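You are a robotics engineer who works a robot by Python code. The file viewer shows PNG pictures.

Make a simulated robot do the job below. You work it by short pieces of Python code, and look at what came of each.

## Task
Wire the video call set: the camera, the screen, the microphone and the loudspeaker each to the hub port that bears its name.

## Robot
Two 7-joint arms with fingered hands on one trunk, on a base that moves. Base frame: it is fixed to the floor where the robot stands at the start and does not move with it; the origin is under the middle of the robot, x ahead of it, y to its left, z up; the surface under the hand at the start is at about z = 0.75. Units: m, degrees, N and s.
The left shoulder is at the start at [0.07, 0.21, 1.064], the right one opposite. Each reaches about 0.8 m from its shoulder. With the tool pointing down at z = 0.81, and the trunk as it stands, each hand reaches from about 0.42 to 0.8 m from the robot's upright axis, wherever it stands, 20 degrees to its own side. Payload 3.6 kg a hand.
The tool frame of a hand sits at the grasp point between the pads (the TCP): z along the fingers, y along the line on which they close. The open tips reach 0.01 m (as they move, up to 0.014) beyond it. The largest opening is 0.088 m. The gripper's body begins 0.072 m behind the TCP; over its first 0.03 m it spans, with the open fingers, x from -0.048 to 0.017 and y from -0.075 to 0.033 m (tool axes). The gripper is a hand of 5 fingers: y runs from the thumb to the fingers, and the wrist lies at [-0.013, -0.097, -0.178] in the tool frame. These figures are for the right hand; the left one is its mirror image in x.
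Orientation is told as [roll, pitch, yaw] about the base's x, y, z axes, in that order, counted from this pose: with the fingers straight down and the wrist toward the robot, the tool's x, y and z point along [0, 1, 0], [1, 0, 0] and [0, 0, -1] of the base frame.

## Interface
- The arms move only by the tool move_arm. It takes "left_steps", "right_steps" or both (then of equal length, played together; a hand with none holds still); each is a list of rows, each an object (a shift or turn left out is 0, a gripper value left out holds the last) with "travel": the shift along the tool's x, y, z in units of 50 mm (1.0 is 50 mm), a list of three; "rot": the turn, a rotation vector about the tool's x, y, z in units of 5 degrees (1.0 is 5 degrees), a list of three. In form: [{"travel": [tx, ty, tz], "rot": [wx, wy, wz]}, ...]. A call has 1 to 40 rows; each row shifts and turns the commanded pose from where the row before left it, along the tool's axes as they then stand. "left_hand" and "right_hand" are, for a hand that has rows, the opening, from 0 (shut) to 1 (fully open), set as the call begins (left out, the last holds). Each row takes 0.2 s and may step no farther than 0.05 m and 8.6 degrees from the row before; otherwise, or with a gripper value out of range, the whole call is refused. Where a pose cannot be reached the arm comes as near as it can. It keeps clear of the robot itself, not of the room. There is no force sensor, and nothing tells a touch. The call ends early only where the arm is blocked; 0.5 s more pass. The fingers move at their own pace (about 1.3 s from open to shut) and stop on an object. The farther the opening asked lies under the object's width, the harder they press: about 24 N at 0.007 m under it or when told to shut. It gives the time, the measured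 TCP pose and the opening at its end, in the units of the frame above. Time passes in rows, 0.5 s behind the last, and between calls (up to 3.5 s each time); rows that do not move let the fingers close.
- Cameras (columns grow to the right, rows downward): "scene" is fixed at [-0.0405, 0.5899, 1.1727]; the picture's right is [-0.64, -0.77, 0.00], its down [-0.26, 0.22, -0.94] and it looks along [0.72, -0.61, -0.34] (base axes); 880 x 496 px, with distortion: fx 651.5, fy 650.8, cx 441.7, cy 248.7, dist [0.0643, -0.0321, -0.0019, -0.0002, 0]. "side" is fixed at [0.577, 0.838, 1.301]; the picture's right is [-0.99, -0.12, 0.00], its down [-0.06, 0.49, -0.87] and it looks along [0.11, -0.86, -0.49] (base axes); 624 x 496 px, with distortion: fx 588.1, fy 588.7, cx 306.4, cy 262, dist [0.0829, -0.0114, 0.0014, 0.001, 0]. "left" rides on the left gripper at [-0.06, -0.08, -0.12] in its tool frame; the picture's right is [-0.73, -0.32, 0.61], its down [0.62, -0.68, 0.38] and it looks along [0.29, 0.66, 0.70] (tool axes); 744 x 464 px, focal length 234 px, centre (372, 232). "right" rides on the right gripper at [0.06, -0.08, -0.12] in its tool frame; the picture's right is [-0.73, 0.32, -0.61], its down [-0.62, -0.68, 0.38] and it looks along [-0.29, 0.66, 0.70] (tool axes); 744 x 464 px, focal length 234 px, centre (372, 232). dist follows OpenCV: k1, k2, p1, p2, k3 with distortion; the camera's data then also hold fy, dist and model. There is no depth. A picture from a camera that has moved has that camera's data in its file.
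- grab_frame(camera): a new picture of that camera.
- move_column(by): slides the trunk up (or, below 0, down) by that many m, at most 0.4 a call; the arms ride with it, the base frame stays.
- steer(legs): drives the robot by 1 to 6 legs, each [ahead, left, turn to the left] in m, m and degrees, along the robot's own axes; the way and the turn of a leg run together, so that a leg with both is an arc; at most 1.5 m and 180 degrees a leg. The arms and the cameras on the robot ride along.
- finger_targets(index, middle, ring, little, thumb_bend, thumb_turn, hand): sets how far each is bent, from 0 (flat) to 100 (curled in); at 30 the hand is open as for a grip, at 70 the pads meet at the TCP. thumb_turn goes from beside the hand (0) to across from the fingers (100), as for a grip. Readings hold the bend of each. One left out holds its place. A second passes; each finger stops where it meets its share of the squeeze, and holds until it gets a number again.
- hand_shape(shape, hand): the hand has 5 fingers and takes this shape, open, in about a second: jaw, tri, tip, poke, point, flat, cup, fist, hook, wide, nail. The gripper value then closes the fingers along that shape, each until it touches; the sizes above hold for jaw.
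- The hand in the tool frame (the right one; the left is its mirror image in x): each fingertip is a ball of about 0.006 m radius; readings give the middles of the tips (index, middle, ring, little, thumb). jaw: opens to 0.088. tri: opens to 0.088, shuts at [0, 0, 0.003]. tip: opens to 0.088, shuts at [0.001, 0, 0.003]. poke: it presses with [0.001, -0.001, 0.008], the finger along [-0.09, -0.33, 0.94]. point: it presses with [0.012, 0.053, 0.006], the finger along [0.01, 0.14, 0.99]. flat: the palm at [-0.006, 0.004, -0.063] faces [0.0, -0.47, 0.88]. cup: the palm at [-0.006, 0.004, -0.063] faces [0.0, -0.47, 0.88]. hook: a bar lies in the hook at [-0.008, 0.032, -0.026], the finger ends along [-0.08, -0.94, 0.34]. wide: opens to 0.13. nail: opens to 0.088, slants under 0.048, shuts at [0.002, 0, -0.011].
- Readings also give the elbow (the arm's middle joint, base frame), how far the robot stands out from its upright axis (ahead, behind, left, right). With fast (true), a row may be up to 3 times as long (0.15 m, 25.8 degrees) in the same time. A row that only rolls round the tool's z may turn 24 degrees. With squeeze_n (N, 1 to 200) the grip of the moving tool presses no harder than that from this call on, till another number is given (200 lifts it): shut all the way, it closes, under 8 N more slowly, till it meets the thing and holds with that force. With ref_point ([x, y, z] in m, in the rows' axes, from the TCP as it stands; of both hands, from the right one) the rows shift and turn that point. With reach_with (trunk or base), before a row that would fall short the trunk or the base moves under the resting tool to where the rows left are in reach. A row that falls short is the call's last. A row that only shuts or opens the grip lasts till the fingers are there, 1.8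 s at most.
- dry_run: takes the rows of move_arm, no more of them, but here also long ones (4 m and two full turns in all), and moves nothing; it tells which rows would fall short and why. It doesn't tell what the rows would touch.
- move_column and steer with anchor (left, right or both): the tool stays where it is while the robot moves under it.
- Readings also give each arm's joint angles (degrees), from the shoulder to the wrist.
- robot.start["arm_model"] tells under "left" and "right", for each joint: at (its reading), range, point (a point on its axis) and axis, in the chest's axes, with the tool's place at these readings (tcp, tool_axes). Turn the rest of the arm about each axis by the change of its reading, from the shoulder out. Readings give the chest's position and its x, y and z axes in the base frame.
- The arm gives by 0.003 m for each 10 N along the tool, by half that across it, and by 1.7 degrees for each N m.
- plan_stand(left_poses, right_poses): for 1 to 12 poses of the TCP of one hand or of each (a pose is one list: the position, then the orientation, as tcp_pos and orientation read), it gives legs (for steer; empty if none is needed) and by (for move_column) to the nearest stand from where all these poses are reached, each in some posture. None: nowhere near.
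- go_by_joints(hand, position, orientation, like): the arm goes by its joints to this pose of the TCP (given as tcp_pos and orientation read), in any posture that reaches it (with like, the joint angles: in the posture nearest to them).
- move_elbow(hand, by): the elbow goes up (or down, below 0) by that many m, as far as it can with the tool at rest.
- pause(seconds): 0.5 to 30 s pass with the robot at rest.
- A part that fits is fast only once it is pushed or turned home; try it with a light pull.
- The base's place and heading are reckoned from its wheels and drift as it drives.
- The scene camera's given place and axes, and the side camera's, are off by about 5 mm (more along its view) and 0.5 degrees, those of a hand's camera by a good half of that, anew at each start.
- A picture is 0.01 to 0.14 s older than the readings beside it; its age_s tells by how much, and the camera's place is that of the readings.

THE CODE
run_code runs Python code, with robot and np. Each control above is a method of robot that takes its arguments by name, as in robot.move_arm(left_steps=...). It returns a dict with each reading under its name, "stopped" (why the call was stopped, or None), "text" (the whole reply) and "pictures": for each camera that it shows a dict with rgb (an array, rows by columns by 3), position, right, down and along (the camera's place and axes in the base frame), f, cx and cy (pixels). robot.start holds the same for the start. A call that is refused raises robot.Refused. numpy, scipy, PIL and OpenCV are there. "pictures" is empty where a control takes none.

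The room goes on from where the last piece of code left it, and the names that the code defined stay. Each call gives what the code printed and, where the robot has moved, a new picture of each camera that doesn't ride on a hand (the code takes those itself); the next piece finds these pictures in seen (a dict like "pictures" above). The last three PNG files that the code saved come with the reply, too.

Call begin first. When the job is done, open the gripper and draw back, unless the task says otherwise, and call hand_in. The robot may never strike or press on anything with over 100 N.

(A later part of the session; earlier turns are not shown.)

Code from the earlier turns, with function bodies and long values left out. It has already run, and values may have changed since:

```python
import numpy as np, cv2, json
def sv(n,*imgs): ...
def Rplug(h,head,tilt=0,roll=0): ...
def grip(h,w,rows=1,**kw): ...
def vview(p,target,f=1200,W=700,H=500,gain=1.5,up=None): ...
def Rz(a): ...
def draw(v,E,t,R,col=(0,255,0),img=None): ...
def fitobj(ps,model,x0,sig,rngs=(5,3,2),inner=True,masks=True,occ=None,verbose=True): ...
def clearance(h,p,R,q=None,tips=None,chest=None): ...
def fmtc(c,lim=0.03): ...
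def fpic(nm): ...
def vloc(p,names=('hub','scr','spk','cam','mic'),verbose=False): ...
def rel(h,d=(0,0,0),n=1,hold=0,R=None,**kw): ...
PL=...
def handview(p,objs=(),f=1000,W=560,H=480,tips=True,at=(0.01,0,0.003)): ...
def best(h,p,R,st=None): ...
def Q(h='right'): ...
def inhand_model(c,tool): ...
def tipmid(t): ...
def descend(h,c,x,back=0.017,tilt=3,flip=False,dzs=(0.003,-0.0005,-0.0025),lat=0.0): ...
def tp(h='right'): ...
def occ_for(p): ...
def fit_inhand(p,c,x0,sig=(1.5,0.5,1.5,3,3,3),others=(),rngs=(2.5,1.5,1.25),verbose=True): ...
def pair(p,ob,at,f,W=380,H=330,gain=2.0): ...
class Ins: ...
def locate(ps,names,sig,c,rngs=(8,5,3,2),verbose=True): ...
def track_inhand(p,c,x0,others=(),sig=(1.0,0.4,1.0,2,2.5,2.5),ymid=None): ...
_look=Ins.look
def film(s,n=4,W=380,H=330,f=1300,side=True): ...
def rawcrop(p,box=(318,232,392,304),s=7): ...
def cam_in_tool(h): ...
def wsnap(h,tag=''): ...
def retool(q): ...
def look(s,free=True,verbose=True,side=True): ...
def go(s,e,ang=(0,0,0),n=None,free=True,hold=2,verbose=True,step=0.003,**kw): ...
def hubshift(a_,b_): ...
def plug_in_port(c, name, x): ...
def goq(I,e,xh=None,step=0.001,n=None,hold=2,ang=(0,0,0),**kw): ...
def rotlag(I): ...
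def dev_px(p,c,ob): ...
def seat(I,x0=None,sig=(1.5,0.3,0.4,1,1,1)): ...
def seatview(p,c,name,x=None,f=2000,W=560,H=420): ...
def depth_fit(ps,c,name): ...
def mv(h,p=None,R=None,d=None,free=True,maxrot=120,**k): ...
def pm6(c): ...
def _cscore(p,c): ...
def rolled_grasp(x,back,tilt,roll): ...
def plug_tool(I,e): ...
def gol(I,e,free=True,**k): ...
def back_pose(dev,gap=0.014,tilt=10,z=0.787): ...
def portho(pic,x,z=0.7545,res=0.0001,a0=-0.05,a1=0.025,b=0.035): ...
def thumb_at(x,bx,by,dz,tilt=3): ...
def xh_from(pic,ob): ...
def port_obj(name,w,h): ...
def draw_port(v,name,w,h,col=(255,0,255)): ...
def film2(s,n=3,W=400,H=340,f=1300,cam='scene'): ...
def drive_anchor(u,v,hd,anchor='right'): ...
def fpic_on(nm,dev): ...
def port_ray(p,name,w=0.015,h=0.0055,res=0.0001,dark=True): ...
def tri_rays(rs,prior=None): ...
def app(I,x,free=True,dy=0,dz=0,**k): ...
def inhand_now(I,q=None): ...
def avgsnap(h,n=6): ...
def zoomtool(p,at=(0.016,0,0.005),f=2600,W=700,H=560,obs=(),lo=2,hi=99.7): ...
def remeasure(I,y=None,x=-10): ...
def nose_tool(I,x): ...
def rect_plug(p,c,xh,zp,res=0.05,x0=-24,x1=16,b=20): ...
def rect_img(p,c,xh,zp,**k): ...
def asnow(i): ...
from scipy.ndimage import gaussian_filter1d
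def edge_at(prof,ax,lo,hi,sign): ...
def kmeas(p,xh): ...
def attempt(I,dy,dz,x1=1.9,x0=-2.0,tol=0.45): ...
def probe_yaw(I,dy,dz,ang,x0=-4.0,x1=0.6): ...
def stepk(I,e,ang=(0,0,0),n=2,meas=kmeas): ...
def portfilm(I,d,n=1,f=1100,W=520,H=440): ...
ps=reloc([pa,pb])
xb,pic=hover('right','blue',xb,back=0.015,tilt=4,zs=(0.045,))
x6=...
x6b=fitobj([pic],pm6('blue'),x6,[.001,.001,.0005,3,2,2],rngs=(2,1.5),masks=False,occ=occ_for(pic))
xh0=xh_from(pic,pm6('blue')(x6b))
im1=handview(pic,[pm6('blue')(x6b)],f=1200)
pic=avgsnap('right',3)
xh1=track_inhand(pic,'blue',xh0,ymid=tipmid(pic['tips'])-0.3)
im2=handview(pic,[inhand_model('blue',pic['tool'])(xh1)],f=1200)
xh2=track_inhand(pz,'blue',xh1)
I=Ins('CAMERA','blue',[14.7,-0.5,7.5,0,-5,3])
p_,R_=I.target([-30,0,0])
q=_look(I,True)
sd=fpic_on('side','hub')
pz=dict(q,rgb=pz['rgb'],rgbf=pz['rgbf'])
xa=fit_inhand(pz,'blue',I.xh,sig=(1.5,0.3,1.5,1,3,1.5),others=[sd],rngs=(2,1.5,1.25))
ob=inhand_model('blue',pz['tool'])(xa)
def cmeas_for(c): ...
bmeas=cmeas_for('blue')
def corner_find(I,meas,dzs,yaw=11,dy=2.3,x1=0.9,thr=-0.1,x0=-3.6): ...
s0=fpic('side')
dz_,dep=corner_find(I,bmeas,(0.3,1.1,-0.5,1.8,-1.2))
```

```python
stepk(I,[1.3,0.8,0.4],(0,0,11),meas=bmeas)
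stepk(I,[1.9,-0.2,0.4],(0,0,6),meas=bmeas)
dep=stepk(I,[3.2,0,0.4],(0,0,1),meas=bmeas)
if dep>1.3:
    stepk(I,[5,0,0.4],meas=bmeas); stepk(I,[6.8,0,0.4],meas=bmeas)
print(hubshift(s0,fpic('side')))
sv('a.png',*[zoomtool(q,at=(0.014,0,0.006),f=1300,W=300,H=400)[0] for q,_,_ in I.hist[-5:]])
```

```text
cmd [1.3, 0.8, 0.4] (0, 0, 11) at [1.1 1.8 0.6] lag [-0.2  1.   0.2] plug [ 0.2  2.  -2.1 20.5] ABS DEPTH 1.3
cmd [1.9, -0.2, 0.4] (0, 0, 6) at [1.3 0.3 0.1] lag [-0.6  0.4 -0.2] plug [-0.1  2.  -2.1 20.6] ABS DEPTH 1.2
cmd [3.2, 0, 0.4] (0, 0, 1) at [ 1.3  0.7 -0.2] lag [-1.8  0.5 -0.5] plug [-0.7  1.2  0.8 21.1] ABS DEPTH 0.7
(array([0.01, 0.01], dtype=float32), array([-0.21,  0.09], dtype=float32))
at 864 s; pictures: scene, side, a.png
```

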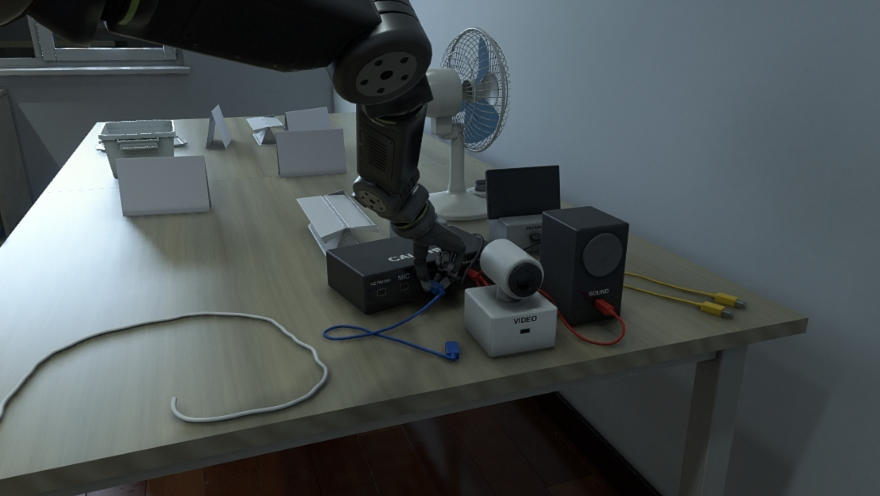

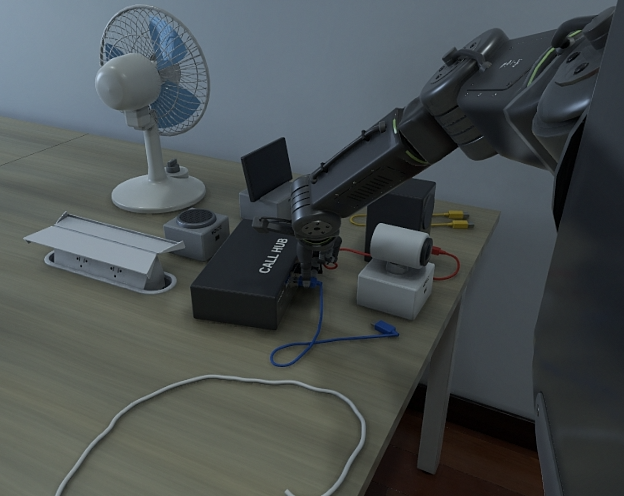

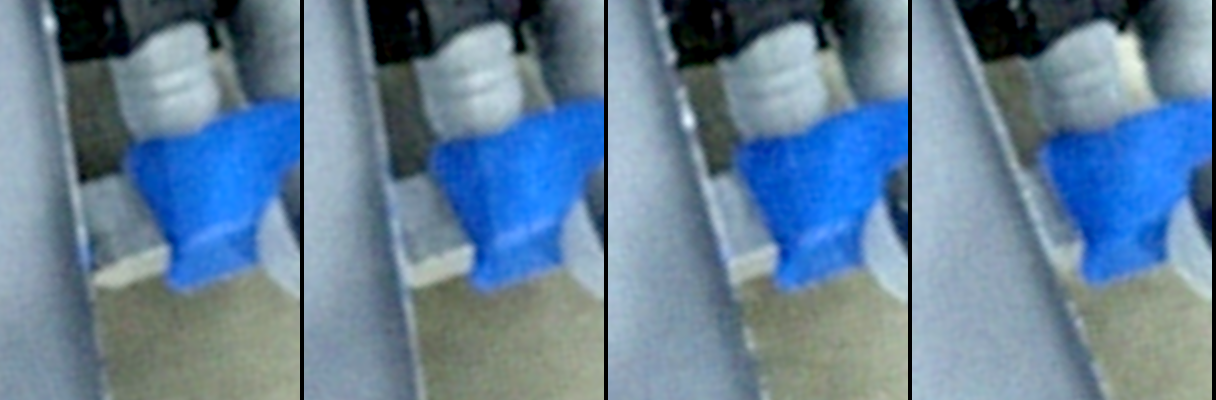

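```python
stepk(I,[1.5,0,0.5],(0,0,9),meas=bmeas)
stepk(I,[1.5,-1.4,0.5],(0,0,9),meas=bmeas)
stepk(I,[2.0,-1.6,0.5],(0,0,4),meas=bmeas)
dep=stepk(I,[3.3,-1.4,0.5],(0,0,0),meas=bmeas)
if dep>1.5:
    stepk(I,[5,-0.8,0.5],meas=bmeas); stepk(I,[6.8,-0.6,0.5],meas=bmeas)
sv('a.png',*[zoomtool(q,at=(0.014,0,0.006),f=1300,W=300,H=400)[0] for q,_,_ in I.hist[-5:]])
```

```text
cmd [1.5, 0, 0.5] (0, 0, 9) at [1.5 1.2 0.6] lag [0.  1.  0.1] plug [-0.   1.3  1.  20.8] ABS DEPTH 1.5
cmd [1.5, -1.4, 0.5] (0, 0, 9) at [ 2.1 -0.2  1.1] lag [0.7 1.1 0.7] plug [ 0.   2.4 -3.6 20.6] ABS DEPTH 2.2
cmd [2.0, -1.6, 0.5] (0, 0, 4) at [ 2.  -0.2  0.8] lag [0.1 1.2 0.4] plug [-0.5  2.  -2.7 20.8] ABS DEPTH 1.6
cmd [3.3, -1.4, 0.5] (0, 0, 0) at [ 2.2 -0.6  0.8] lag [-1.1  0.6  0.4] plug [-0.2  2.  -4.6 20.8] ABS DEPTH 2.0
cmd [5, -0.8, 0.5] (0, 0, 0) at [ 2.4 -1.  -0.2] lag [-2.6 -0.3 -0.6] plug [-0.4  1.8 -1.7 21. ] ABS DEPTH 2.0
cmd [6.8, -0.6, 0.5] (0, 0, 0) at [ 4.2 -0.5 -0.1] lag [-2.6  0.  -0.5] plug [-1.4  1.2  1.  21.2] ABS DEPTH 2.9
at 870 s; pictures: scene, side, a.png
```

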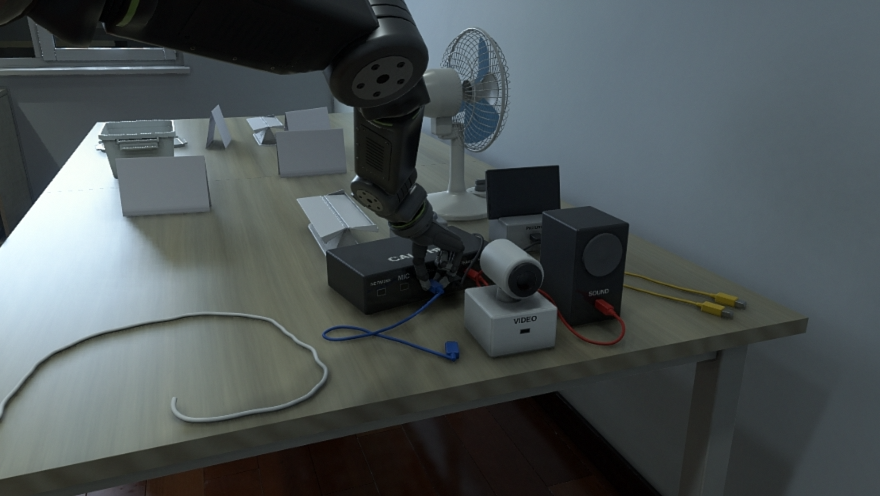

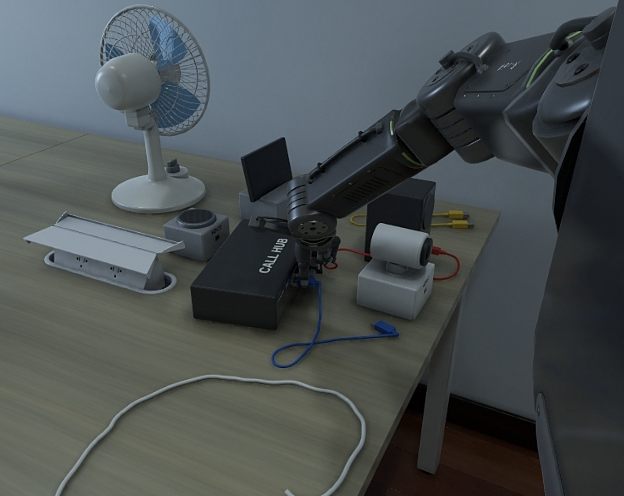

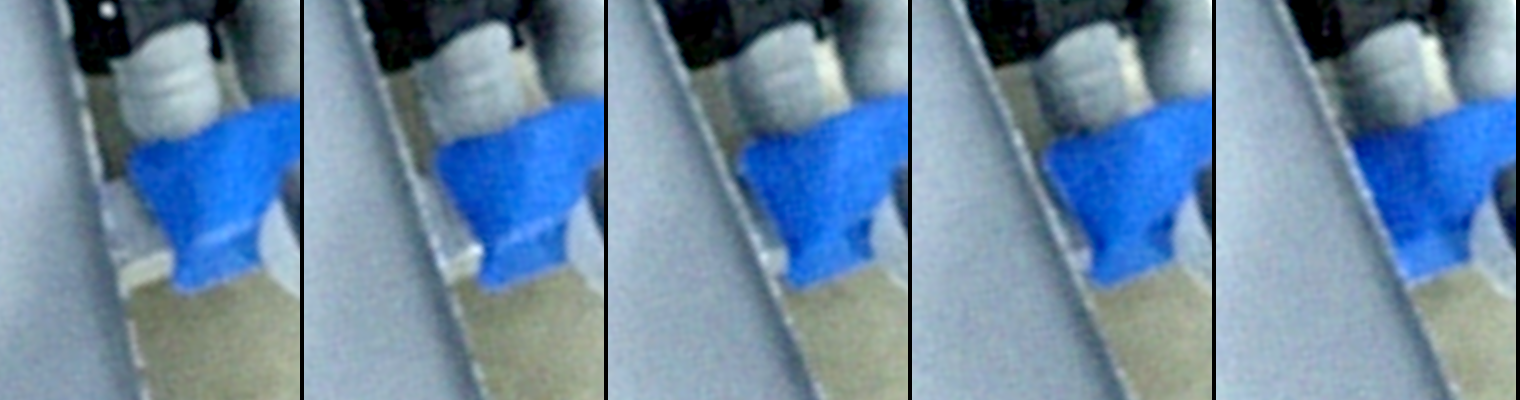

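```python
gol(I,[8.3,-0.4,0.8],free=False,n=2)
x=seat(I,[4.5],sig=(1.5,0.3,0.3,2,3,3))
sv('a.png',*portfilm(I,4.5,1,W=500,H=420,f=1300))
```

```text
tip [ 5.13 -0.59  0.74] ang [-0.1  0.4  0.1] lag [-3.1 -0.2  0.1] vis-read [-0.1  0.5 -0.8] tips [[7.4, 10.7, 2.8], [-7.3, 12.1, 3.0], [0.5, -13.3, 3.6]]
seat depth,y,z,r,p,y [ 3.5 -0.4  0.5 -0.8  1.6  0.1] of 9.5 | in tool [12.7 -1.   7.9] lag [-3.1 -0.2  0.1] ([[7.4, 10.7, 2.8], [-7.3, 12.1, 3.0], [0.5, -13.3, 3.6]], 0.0105)
at 871 s; pictures: scene, side, a.png
```

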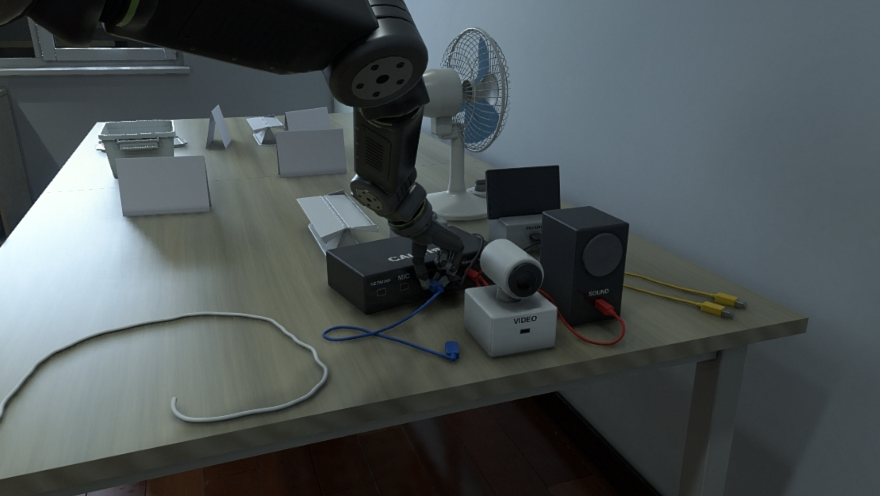

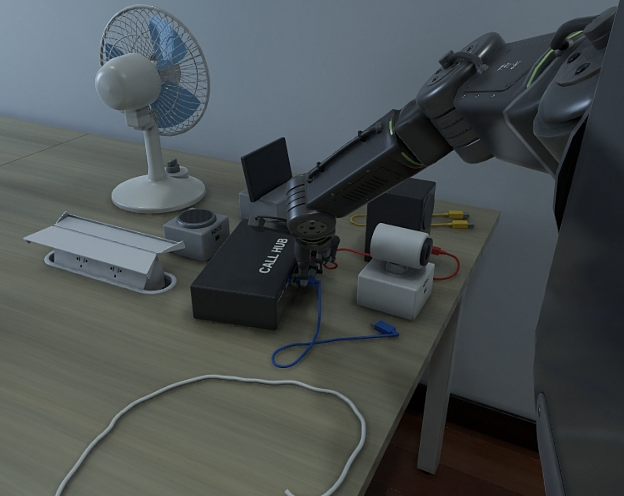

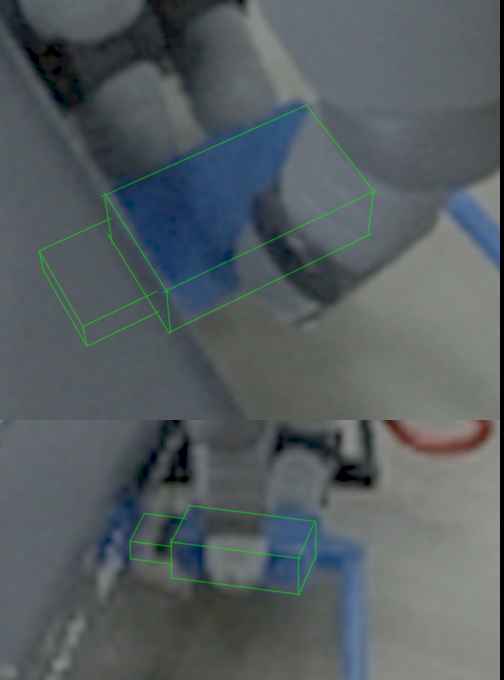

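```python
gol(I,[10.3,-0.2,0.0],free=False,n=2)
x=seat(I,[4.5],sig=(1.5,0.3,0.3,2,3,3))
goq(I,[6.5,-0.2,0.3],n=2)
grip('right',0.0245)
gol(I,[4.5,0,0],xh=[16.8,-0.8,3.3,0,-8,0],step=0.002); I.B=I.B[-2:]
gol(I,[4.4,0,0],n=1); I.clear()
x=seat(I,[4.5],sig=(1.5,0.3,0.3,2,3,3))
sv('a.png',*portfilm(I,4.5,2,W=500,H=420,f=1300))
```

```text
tip [ 8.11 -0.27 -0.03] ang [-0.1  0.4  0.1] lag [-2.2 -0.1  0.1] vis-read [ 0.3  1.2 -0.5] tips [[7.7, 12.1, 3.8], [-7.3, 12.1, 3.0], [0.5, -13.3, 3.6]]
seat depth,y,z,r,p,y [ 6.6 -0.1  0.1 -1.4  0.4 -0.3] of 9.5 | in tool [12.9 -1.   7.5] lag [-2.2 -0.1  0.1] ([[7.7, 12.1, 3.8], [-7.3, 12.1, 3.0], [0.5, -13.3, 3.6]], 0.0105)
right width 0.0258 bend [59.0, 60.0, 95.0, 97.0, 58.0, 100.0] 
   tips mm [[7.4, 17.9, 4.3], [-7.5, 18.1, 2.3], [-20.7, -5.4, -46.8], [-30.8, -7.1, -53.0], [0.2, -18.9, 2.7]]
tip [4.43 1.09 1.2 ] ang [-0.2  0.3  0.2] lag [-0.1  0.8  1.1] vis-read [ 1.3  0.3 -0.3] tips [[7.4, 17.9, 4.3], [-7.6, 17.6, 2.8], [0.2, -18.9, 2.7]]
tip [4.13 0.91 1.01] ang [0.  0.1 0.2] lag [-0.2  0.5  0.7] vis-read [0.9 0.3 0.1] tips [[7.4, 17.9, 4.3], [-7.1, 18.2, 3.8], [0.2, -18.9, 2.7]]
hub-index 8
seat depth,y,z,r,p,y [ 6.8 -0.   0.3 -0.6  0.7 -0.9] of 9.5 | in tool [19.3  0.1  4.4] lag [-0.2  0.5  0.7] ([[7.4, 17.9, 4.3], [-7.1, 18.2, 3.8], [0.2, -18.9, 2.7]], 0.0244)
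at 877 s; pictures: scene, side, a.png
```

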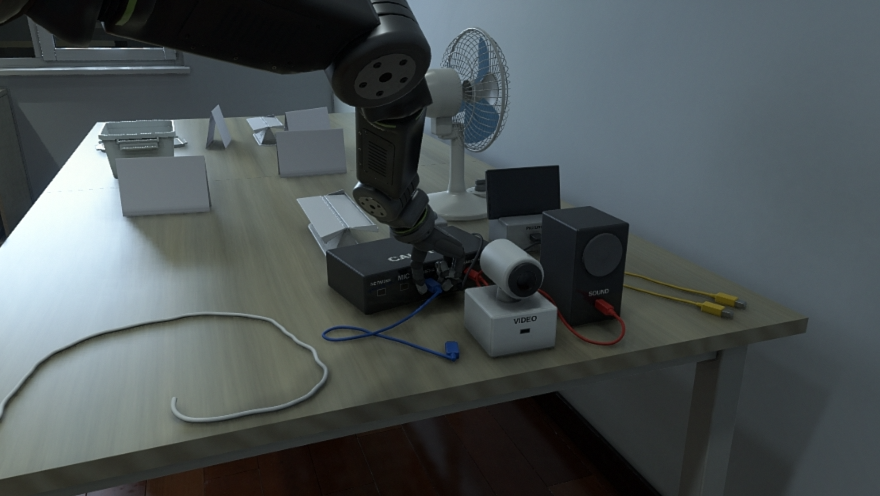

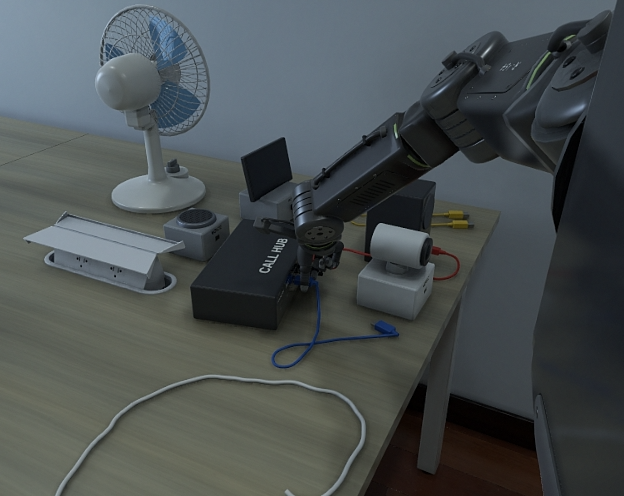

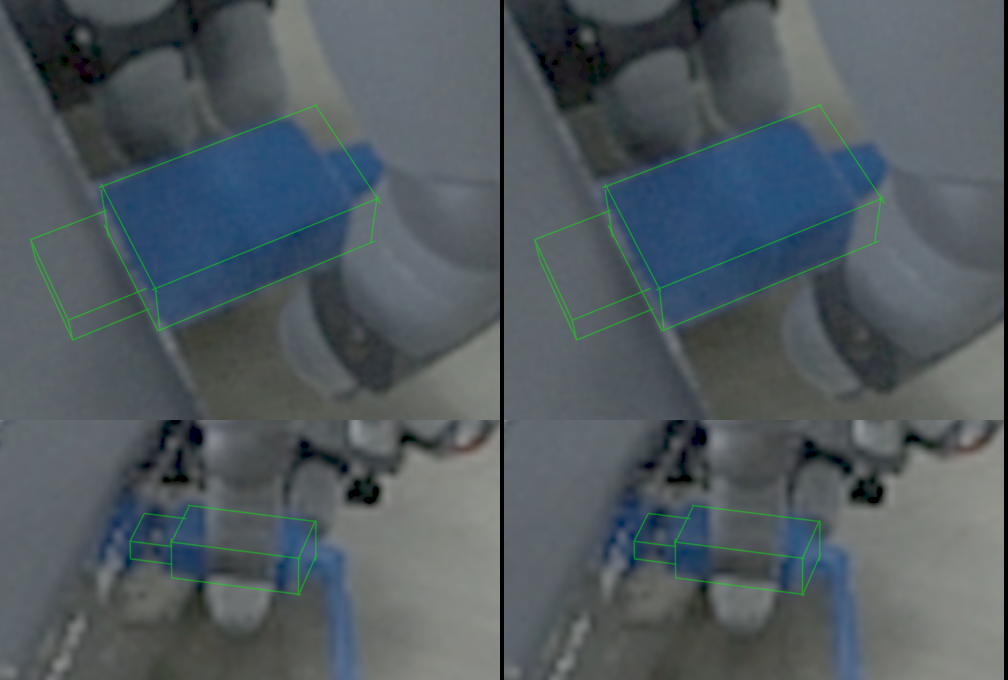

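```python
I.B=I.B[-2:]
gol(I,[7.3,0,0],n=2)
grip('right',0,squeeze_n=16)
x=np.array([6.8])
for x_ in (10,12,13.7,15):
    goq(I,[x_,0.3,0],n=2); x=seat(I,[x[0]+0.8],sig=(1.5,0.3,0.3,2,3,3)); hs=hubshift(s0,I.hist[-1][2])[0]; print(I.e.round(1),hs)
    if I.lag[0]<-5.5 or np.abs(hs).max()>0.5: break
sv('a.png',*portfilm(I,8.8,3,W=400,H=380,f=1100))
```

```text
tip [4.99 0.03 0.7 ] ang [ 0.3  0.  -0.4] lag [-1.5  0.2  0.5] vis-read [ 0.4  0.1 -0.4] tips [[7.4, 17.9, 4.3], [-7.8, 17.7, 2.3], [0.2, -18.9, 2.7]]
right width 0.01 bend [64.0, 66.0, 97.0, 98.0, 64.0, 100.0] 
   tips mm [[8.0, 11.0, 4.8], [-8.5, 10.7, 3.1], [-20.5, -6.6, -49.6], [-30.0, -7.5, -53.6], [0.4, -12.9, 2.3]]
seat depth,y,z,r,p,y [ 8.3 -0.1  0.1  1.4 -2.6 -3.1] of 9.5 | in tool [17.9 -1.2  2.1] lag [-2.6 -0.7 -1.2] ([[7.3, 10.5, 4.3], [-8.5, 10.7, 3.1], [-1.3, -14.2, 1.4]], 0.01)
[ 7.4 -0.5 -1.2] [0.01 0.  ]
seat depth,y,z,r,p,y [ 6.9 -0.1  0.1  1.1 -3.  -3.8] of 9.5 | in tool [15.6 -1.5  1.2] lag [-3.7 -1.  -1.8] ([[7.3, 10.5, 4.3], [-8.5, 10.7, 3.1], [-1.3, -14.2, 1.4]], 0.01)
[ 8.3 -0.9 -1.7] [-0.01  0.03]
seat depth,y,z,r,p,y [ 8.9 -0.2  0.1  1.4 -4.6 -0.5] of 9.5 | in tool [16.6 -1.6  2. ] lag [-4.4 -1.2 -1.2] ([[7.3, 10.5, 4.3], [-8.5, 10.7, 3.1], [-1.3, -14.2, 1.4]], 0.01)
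[ 9.3 -1.  -1.2] [-0.01  0.01]
seat depth,y,z,r,p,y [ 9.  -0.   0.   0.4 -3.5 -0.2] of 9.5 | in tool [15.9 -1.9  2.2] lag [-5.  -1.3 -0.8] ([[7.3, 10.5, 4.3], [-8.5, 10.7, 3.1], [-2.4, -13.0, 2.2]], 0.0104)
[10.  -1.2 -0.9] [-0.01  0.01]
at 883 s; pictures: scene, side, a.png
```

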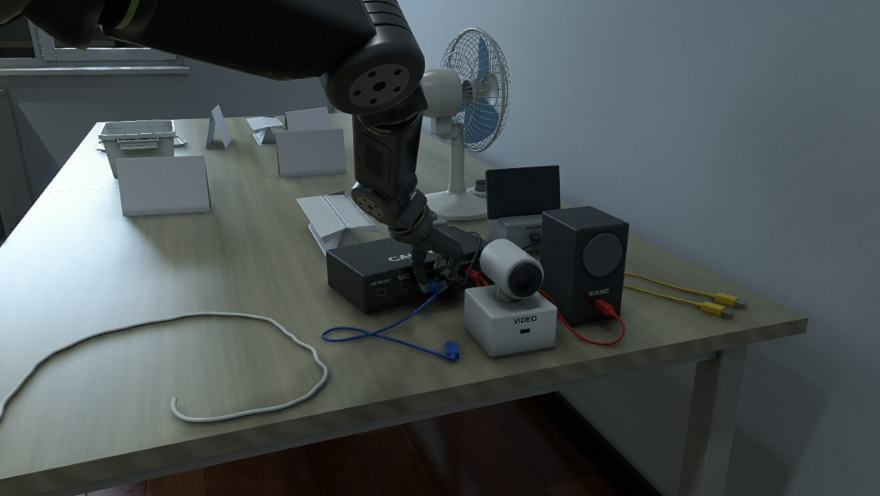

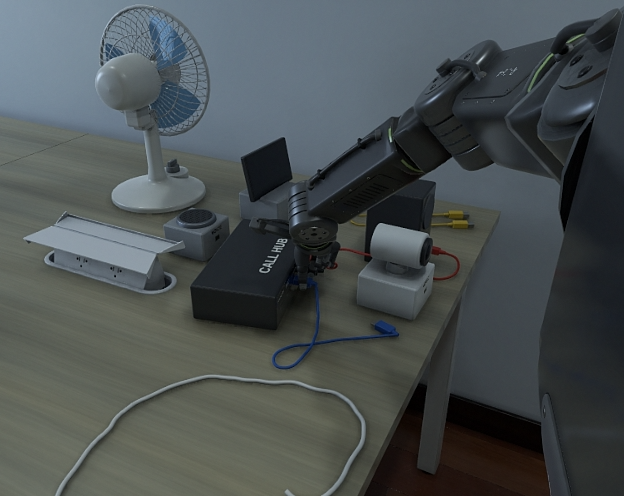

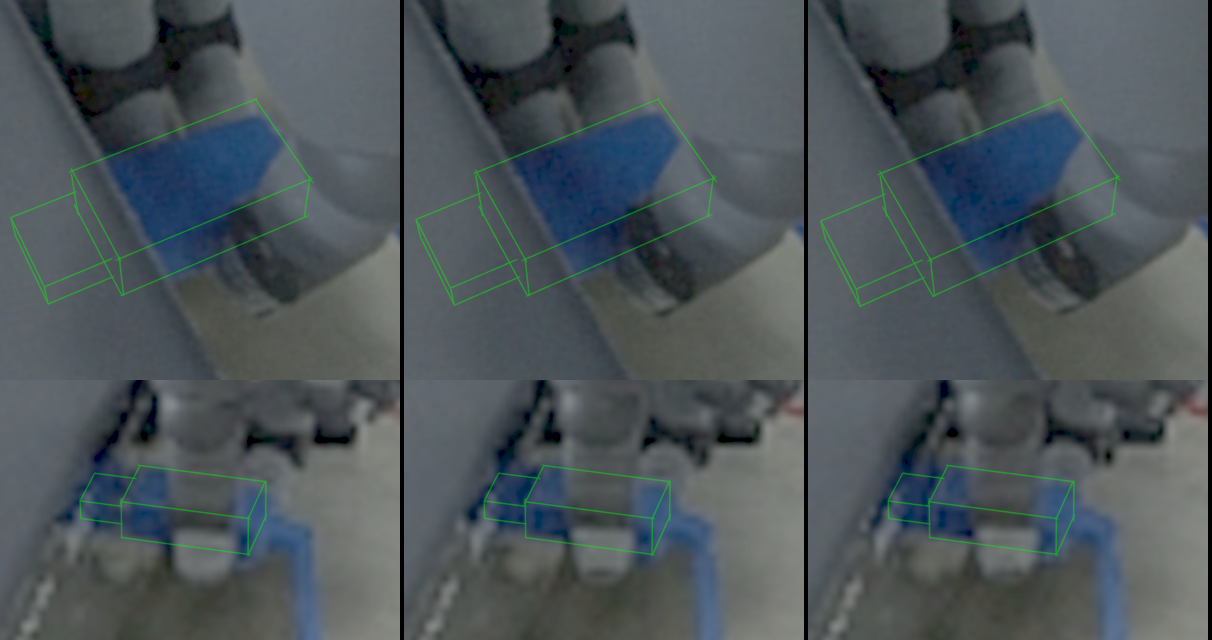

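```python
goq(I,[16,0.8,1.3],n=2); x=seat(I,[9],sig=(1.5,0.3,0.3,2,3,3)); print(I.e.round(1),hubshift(s0,I.hist[-1][2])[0])
goq(I,[10.5,0.3,0.5],n=2)
grip('right',0.025)
rel('right',Rz(13.2)@[-0.002,0,0.025],n=5)
mv('right',d=[-0.003,0,0.04])
mv('right',[0.668,0.185,0.85],Rplug('right',60,0),step=0.012)
pv=vloc(avgsnap('right',4))
xx=depth_fit([pv],'blue','CAMERA')
sv('a.png',seatview(pv,'blue','CAMERA',x=[9,0,0,0,0,0],f=2000),seatview(pv,'black','SCREEN',x=[8.3,0,0,0,0,0],f=2000))
sv('b.png',pv['rgb'])
```

```text
seat depth,y,z,r,p,y [ 8.8  0.   0.   0.1 -2.5  0.3] of 9.5 | in tool [15.1 -1.7  2.9] lag [-5.5 -1.6 -1.4] ([[7.3, 10.5, 4.3], [-8.5, 10.7, 3.1], [-2.4, -13.0, 2.2]], 0.0105)
[10.5 -1.  -0.2] [-0.03  0.03]
right width 0.0259 bend [58.0, 60.0, 96.0, 98.0, 59.0, 100.0] 
   tips mm [[6.9, 19.0, 3.1], [-7.9, 17.5, 1.6], [-21.0, -6.5, -48.1], [-30.9, -7.0, -54.4], [0.1, -19.6, 2.0]]
right at [0.6326 0.2392 0.8506] hd 13.1 err [-1.2  0.9  1. ] [0.  0.2 0.2] marg 36 | 
right at [0.6697 0.1829 0.8488] hd 60.0 err [ 1.7 -2.1 -1.2] [ 0.1  0.  -0. ] marg 26 | 
fit [ 7.937   0.2078  0.1846  2.913   0.2431 -0.7228] n 40 med 0.2
at 893 s; pictures: scene, side, a.png, b.png
```

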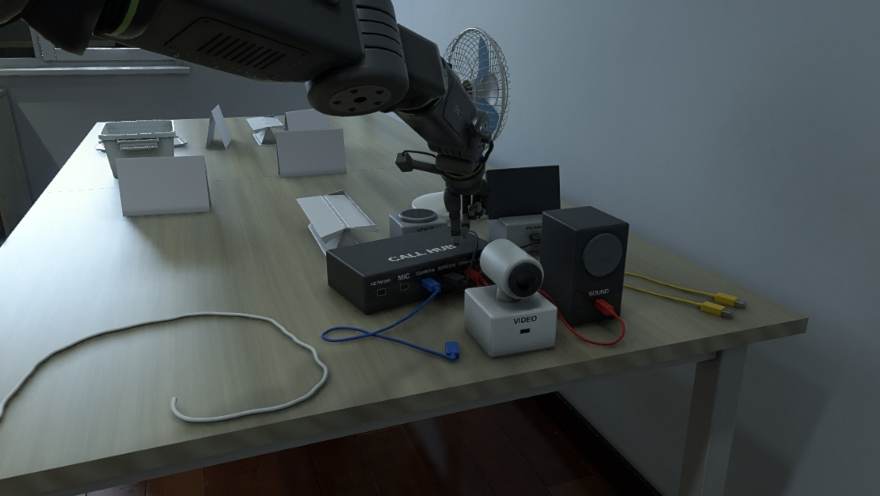

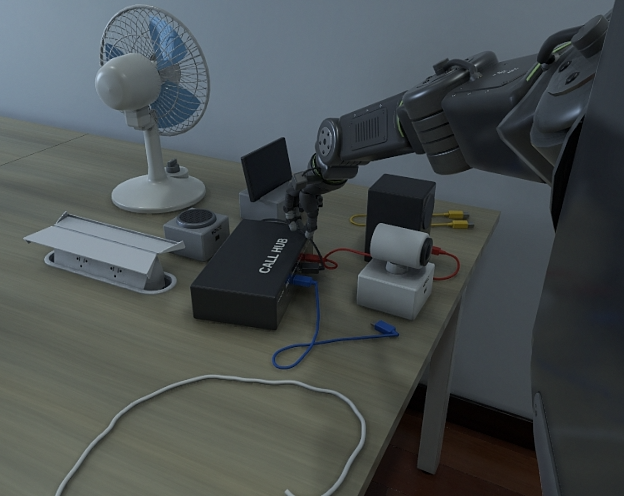

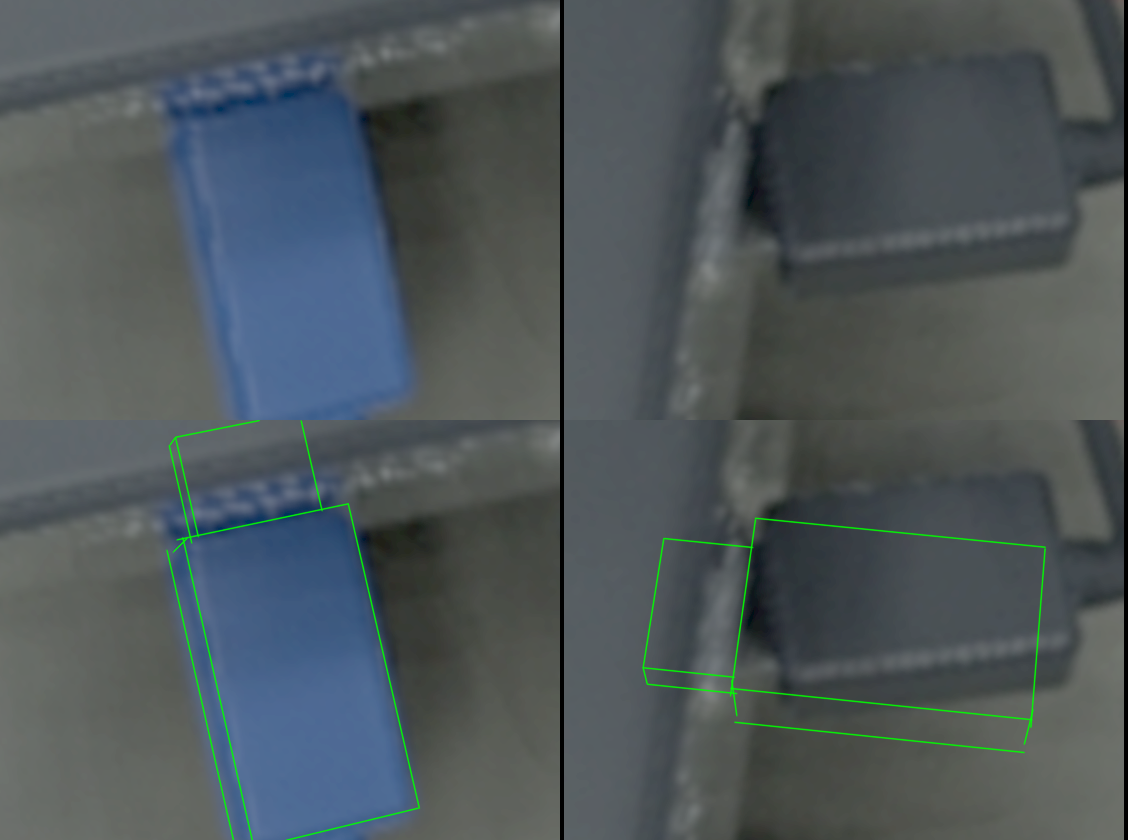

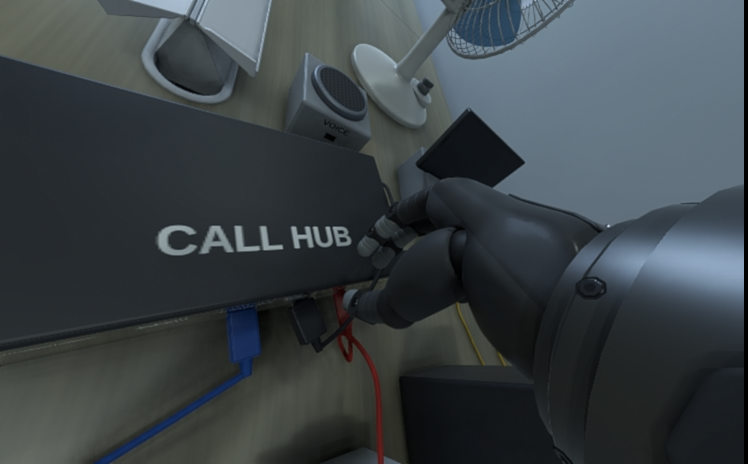

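```python
ob=plug_in_port('black','SCREEN',[8.3,0,0,0,0,0])
ims=[]
for p_ in [ps[0],ps[1]]+[h[0] for h in I.hist[0:1]]+[h[0] for h in I.hist[-12::3]]:
    v=vview(p_,ob[1]-ob[2]@[0.012,0,0],1200 if p_ is not ps[0] and p_ is not ps[1] else 2000,300,300,2.2); raw=v['rgb'].copy(); draw(v,*ob); ims.append(cv2.addWeighted(raw,0.5,v['rgb'],0.5,0))
sv('a.png',*ims[:4]); 
ims=[]
for h in I.hist:
    if h[2] is not None:
        v=vview(h[2],ob[1]-ob[2]@[0.012,0,0],4000,220,260,2.2); raw=v['rgb'].copy(); draw(v,*ob); ims.append(cv2.addWeighted(raw,0.6,v['rgb'],0.4,0))
v=vview(s0,ob[1]-ob[2]@[0.012,0,0],4000,220,260,2.2); raw=v['rgb'].copy(); draw(v,*ob); ims=[cv2.addWeighted(raw,0.6,v['rgb'],0.4,0)]+ims
v=vview(fpic('side'),ob[1]-ob[2]@[0.012,0,0],4000,220,260,2.2); raw=v['rgb'].copy(); draw(v,*ob); ims+=[cv2.addWeighted(raw,0.6,v['rgb'],0.4,0)]
print(len(ims)); n_=(len(ims)+1)//2; sv('b.png',*ims[:n_]); sv('c.png',*ims[n_:])
```

```text
15
at 893 s; pictures: a.png, b.png, c.png
```

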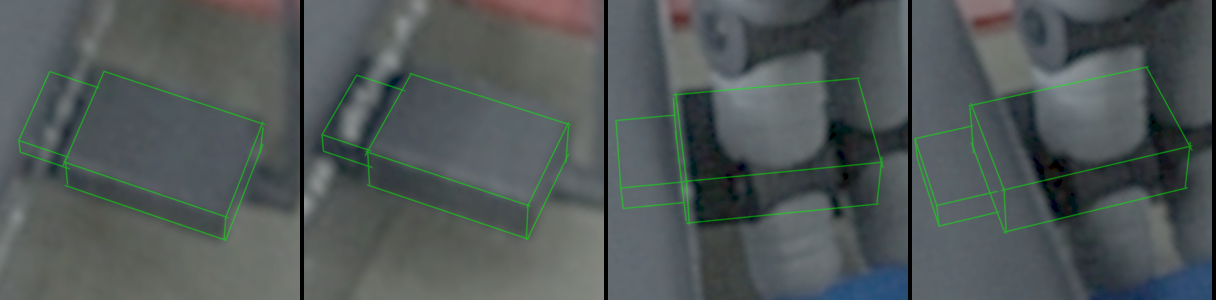

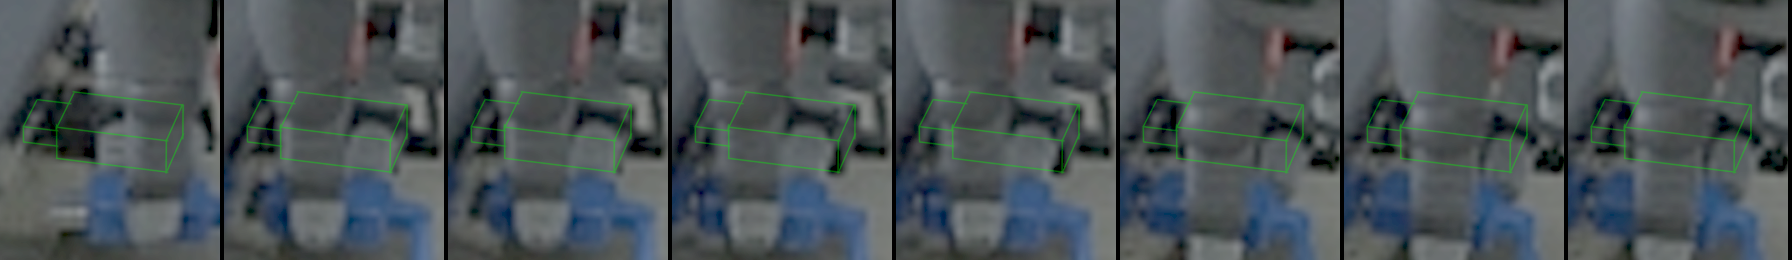

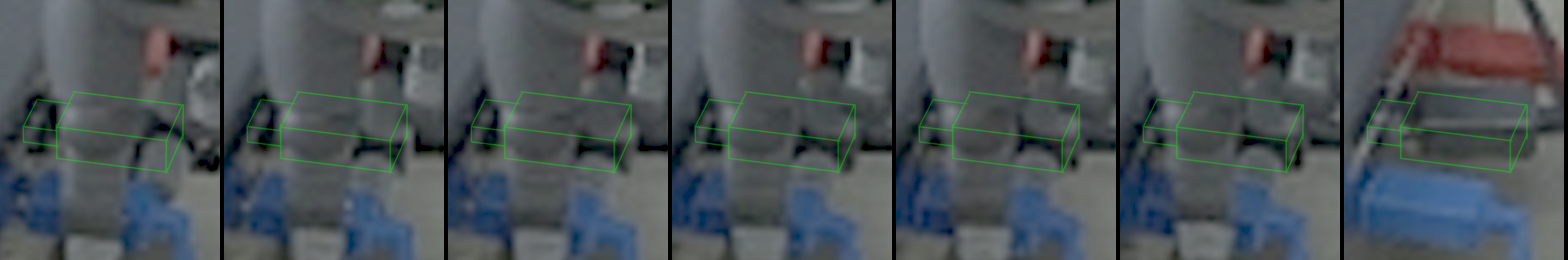

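```python
mv('right',d=[0,0,0.05],step=0.012)
mv('right',[0.64,0.135,0.90],Rplug('right',50,0),step=0.015)
pa=vloc(avgsnap('right',4))
mv('right',[0.60,0.20,0.915],Rplug('right',20,5),step=0.015)
pb=vloc(avgsnap('right',4)); sd=fpic_on('side','hub'); sc=fpic_on('scene','hub')
xk1=fitobj([pv,pa,pb],lambda x:plug_in_port('black','SCREEN',x),[5,-1,0,0,0,12],(2,1,1,3,3,4),rngs=(3,2,1.25),masks=False,occ=lambda p,X:occ_for(p)(p,X))
ob=plug_in_port('black','SCREEN',xk1)
sv('a.png',*[pair(p_,ob,ob[1]-ob[2]@[0.012,0,0],1700,W=420,H=330) for p_ in (pv,pa,pb)])
tgt=[0.67,0.13,0.80]
sv('b.png',vview(pa,tgt,520,620,560,2.0)['rgb'],vview(pb,tgt,520,620,560,2.0)['rgb'])
sv('c.png',vview(sd,tgt,2600,620,560,2.0)['rgb'],vview(sc,tgt,2800,620,560,2.0)['rgb'])
```

```text
right at [0.6694 0.1848 0.8992] hd 60.0 err [ 0.9  0.4 -0.4] [-0. -0. -0.] marg 40 | 
right at [0.6393 0.1336 0.8982] hd 50.2 err [-0.7 -1.4 -1.8] [ 0.  -0.1  0.2] marg 25 | 
right at [0.5997 0.1999 0.9144] hd 20.0 err [-0.3 -0.1 -0.6] [-0.   0.1 -0. ] marg 39 | 
fit [ 5.8618 -1.7462  0.688  -6.3614  2.2332 12.2695] n 100 med 0.22
at 898 s; pictures: scene, side, a.png, b.png, c.png
```

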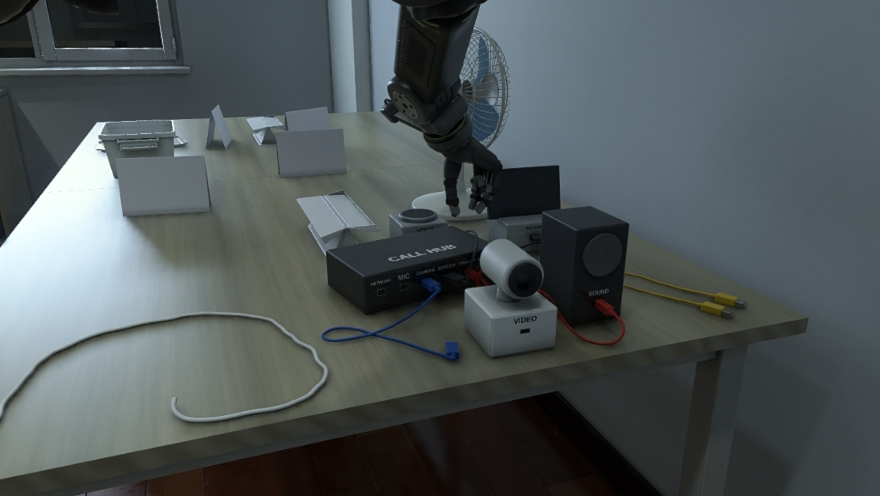

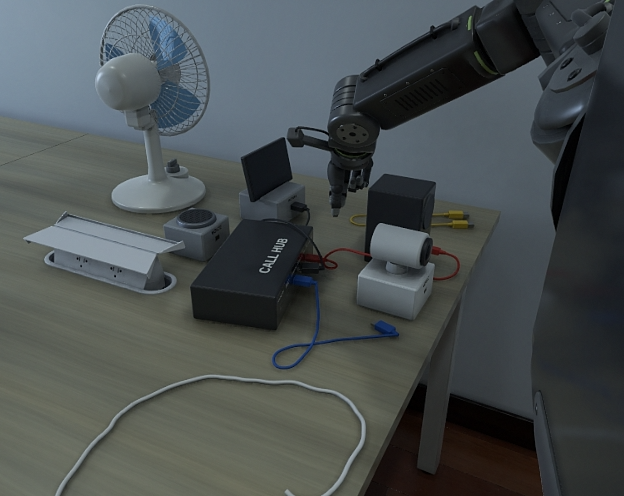

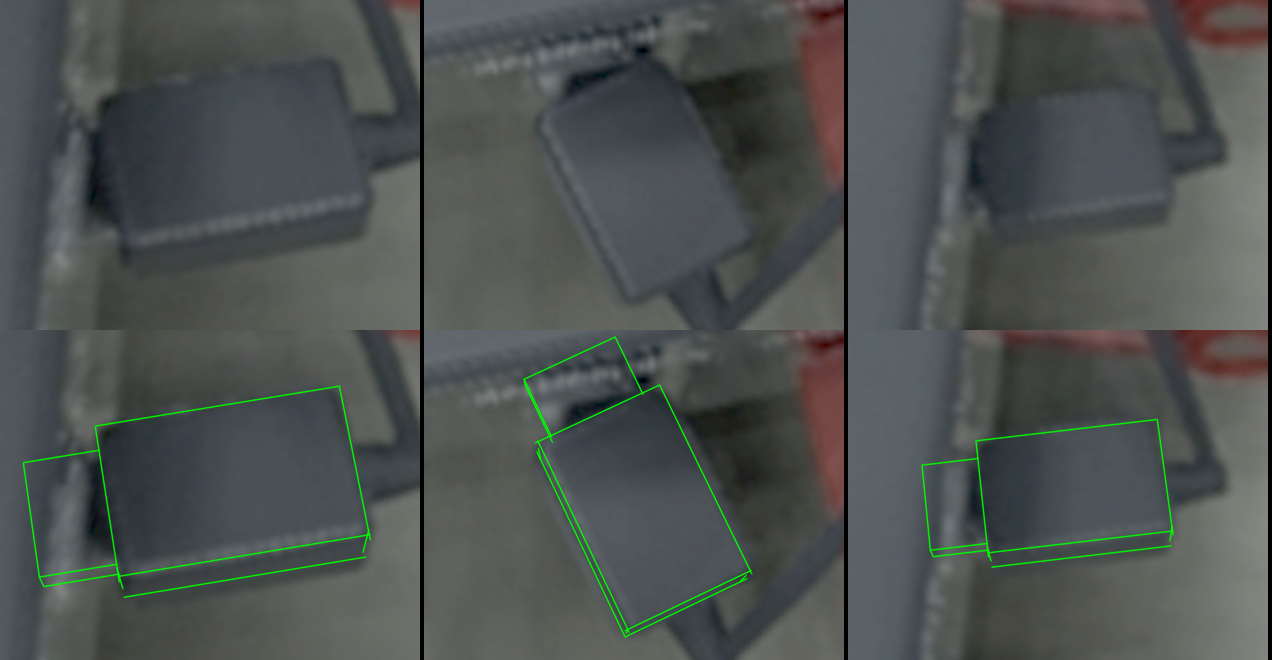

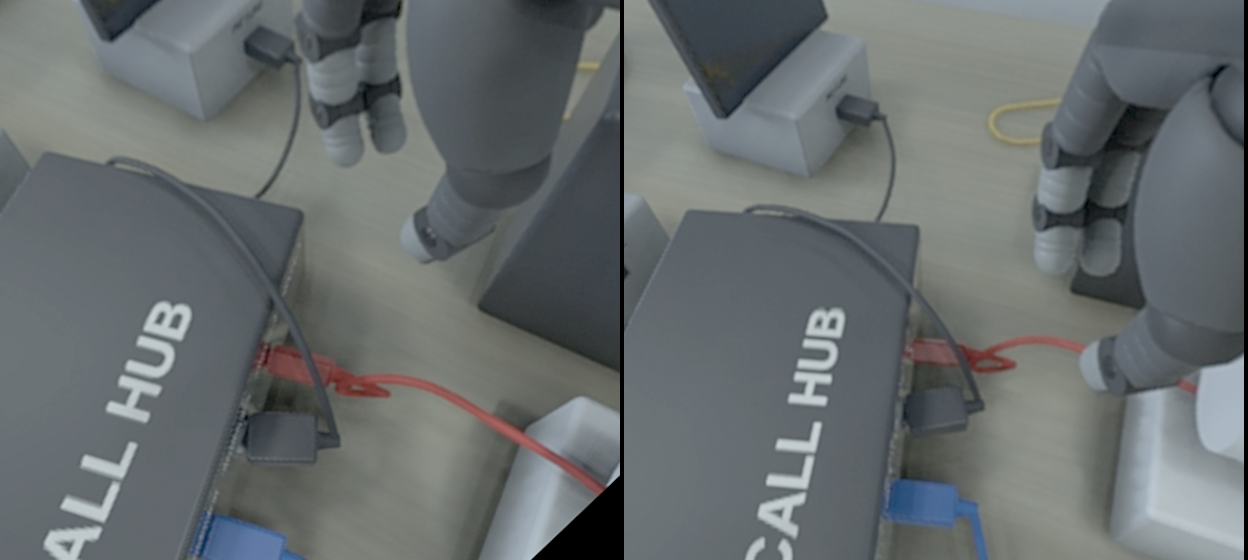

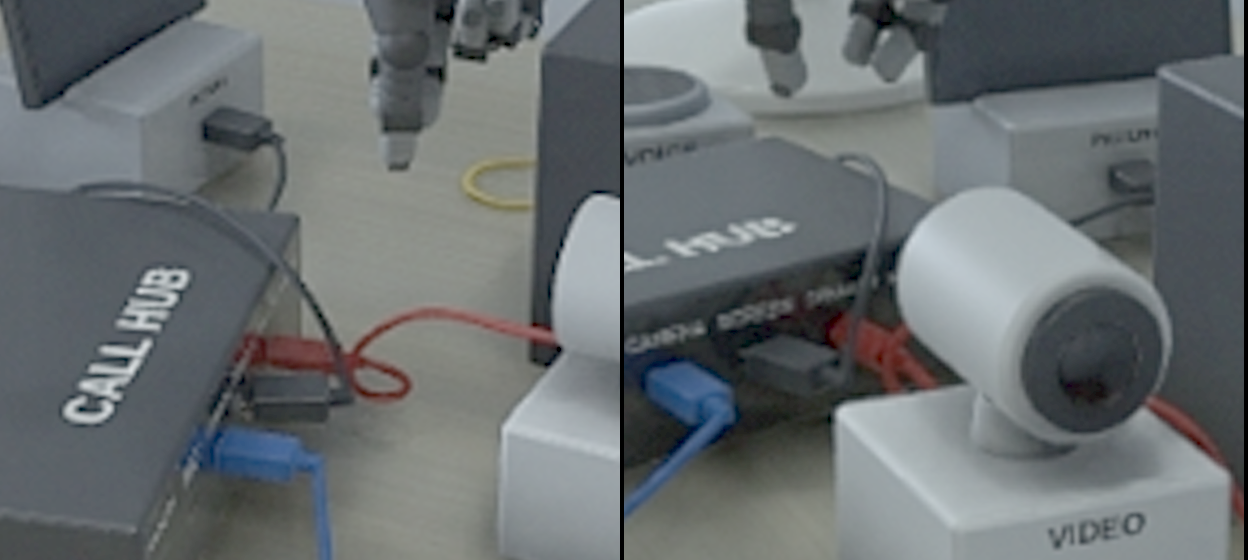

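```python
grip('right',0.0245)
I=Ins('SCREEN','black',[14.8,0.0,6.3,0,-6,0]); I.hist=[]
p_,R_=I.target([5.7,0.15,25],ang=(0,0,12)); print(fmtc(clearance('right',p_,R_),0.02))
mv('right',p_+[0,0,0.05],R_,step=0.015); mv('right',p_,R_,step=0.01)
_look(I,True)
gol(I,[5.7,0.15,12],ang=(0,0,12),step=0.004)
gol(I,[5.7,0.15,6],ang=(0,0,12),step=0.003)
ob=plug_in_port('black','SCREEN',xk1)
sv('a.png',*[handview(h[0],[ob,plug_in_port('red','SPEAKER',[13.3,0,0,0,0,0]),plug_in_port('blue','CAMERA',[9,0,0,0,0,0])],f=900,at=(0.003,0,0.008)) for h in I.hist[-2:]])
```

```text
right width 0.0249 bend [58.0, 58.0, 95.0, 96.0, 58.0, 100.0] 
   tips mm [[6.9, 19.0, 3.1], [-7.9, 17.9, 3.8], [-20.8, -6.0, -47.2], [-30.8, -6.8, -51.7], [0.1, -19.6, 2.0]]
hub-index 1
right at [0.6451 0.197  0.8647] hd 25.2 err [-0.9 -0.1  0.3] [-0.   0.  -0.1] marg 46 | 
CLEARANCE hub-index 1
Traceback (most recent call last):
  File "code194", line 4, in <module>
    mv('right',p_+[0,0,0.05],R_,step=0.015); mv('right',p_,R_,step=0.01)
                                             ~~^^^^^^^^^^^^^^^^^^^^^^^^^
  File "code85", line 8, in mv
    r=_mv(h,p1,Rb,None,**k)
  File "code23", line 82, in mv
    if bad: print('CLEARANCE',fmtc(c)); raise RuntimeError('clearance')
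                                        ^^^^^^^^^^^^^^^^^^^^^^^^^^^^^^^
RuntimeError: clearance
at 900 s; pictures: scene, side
```

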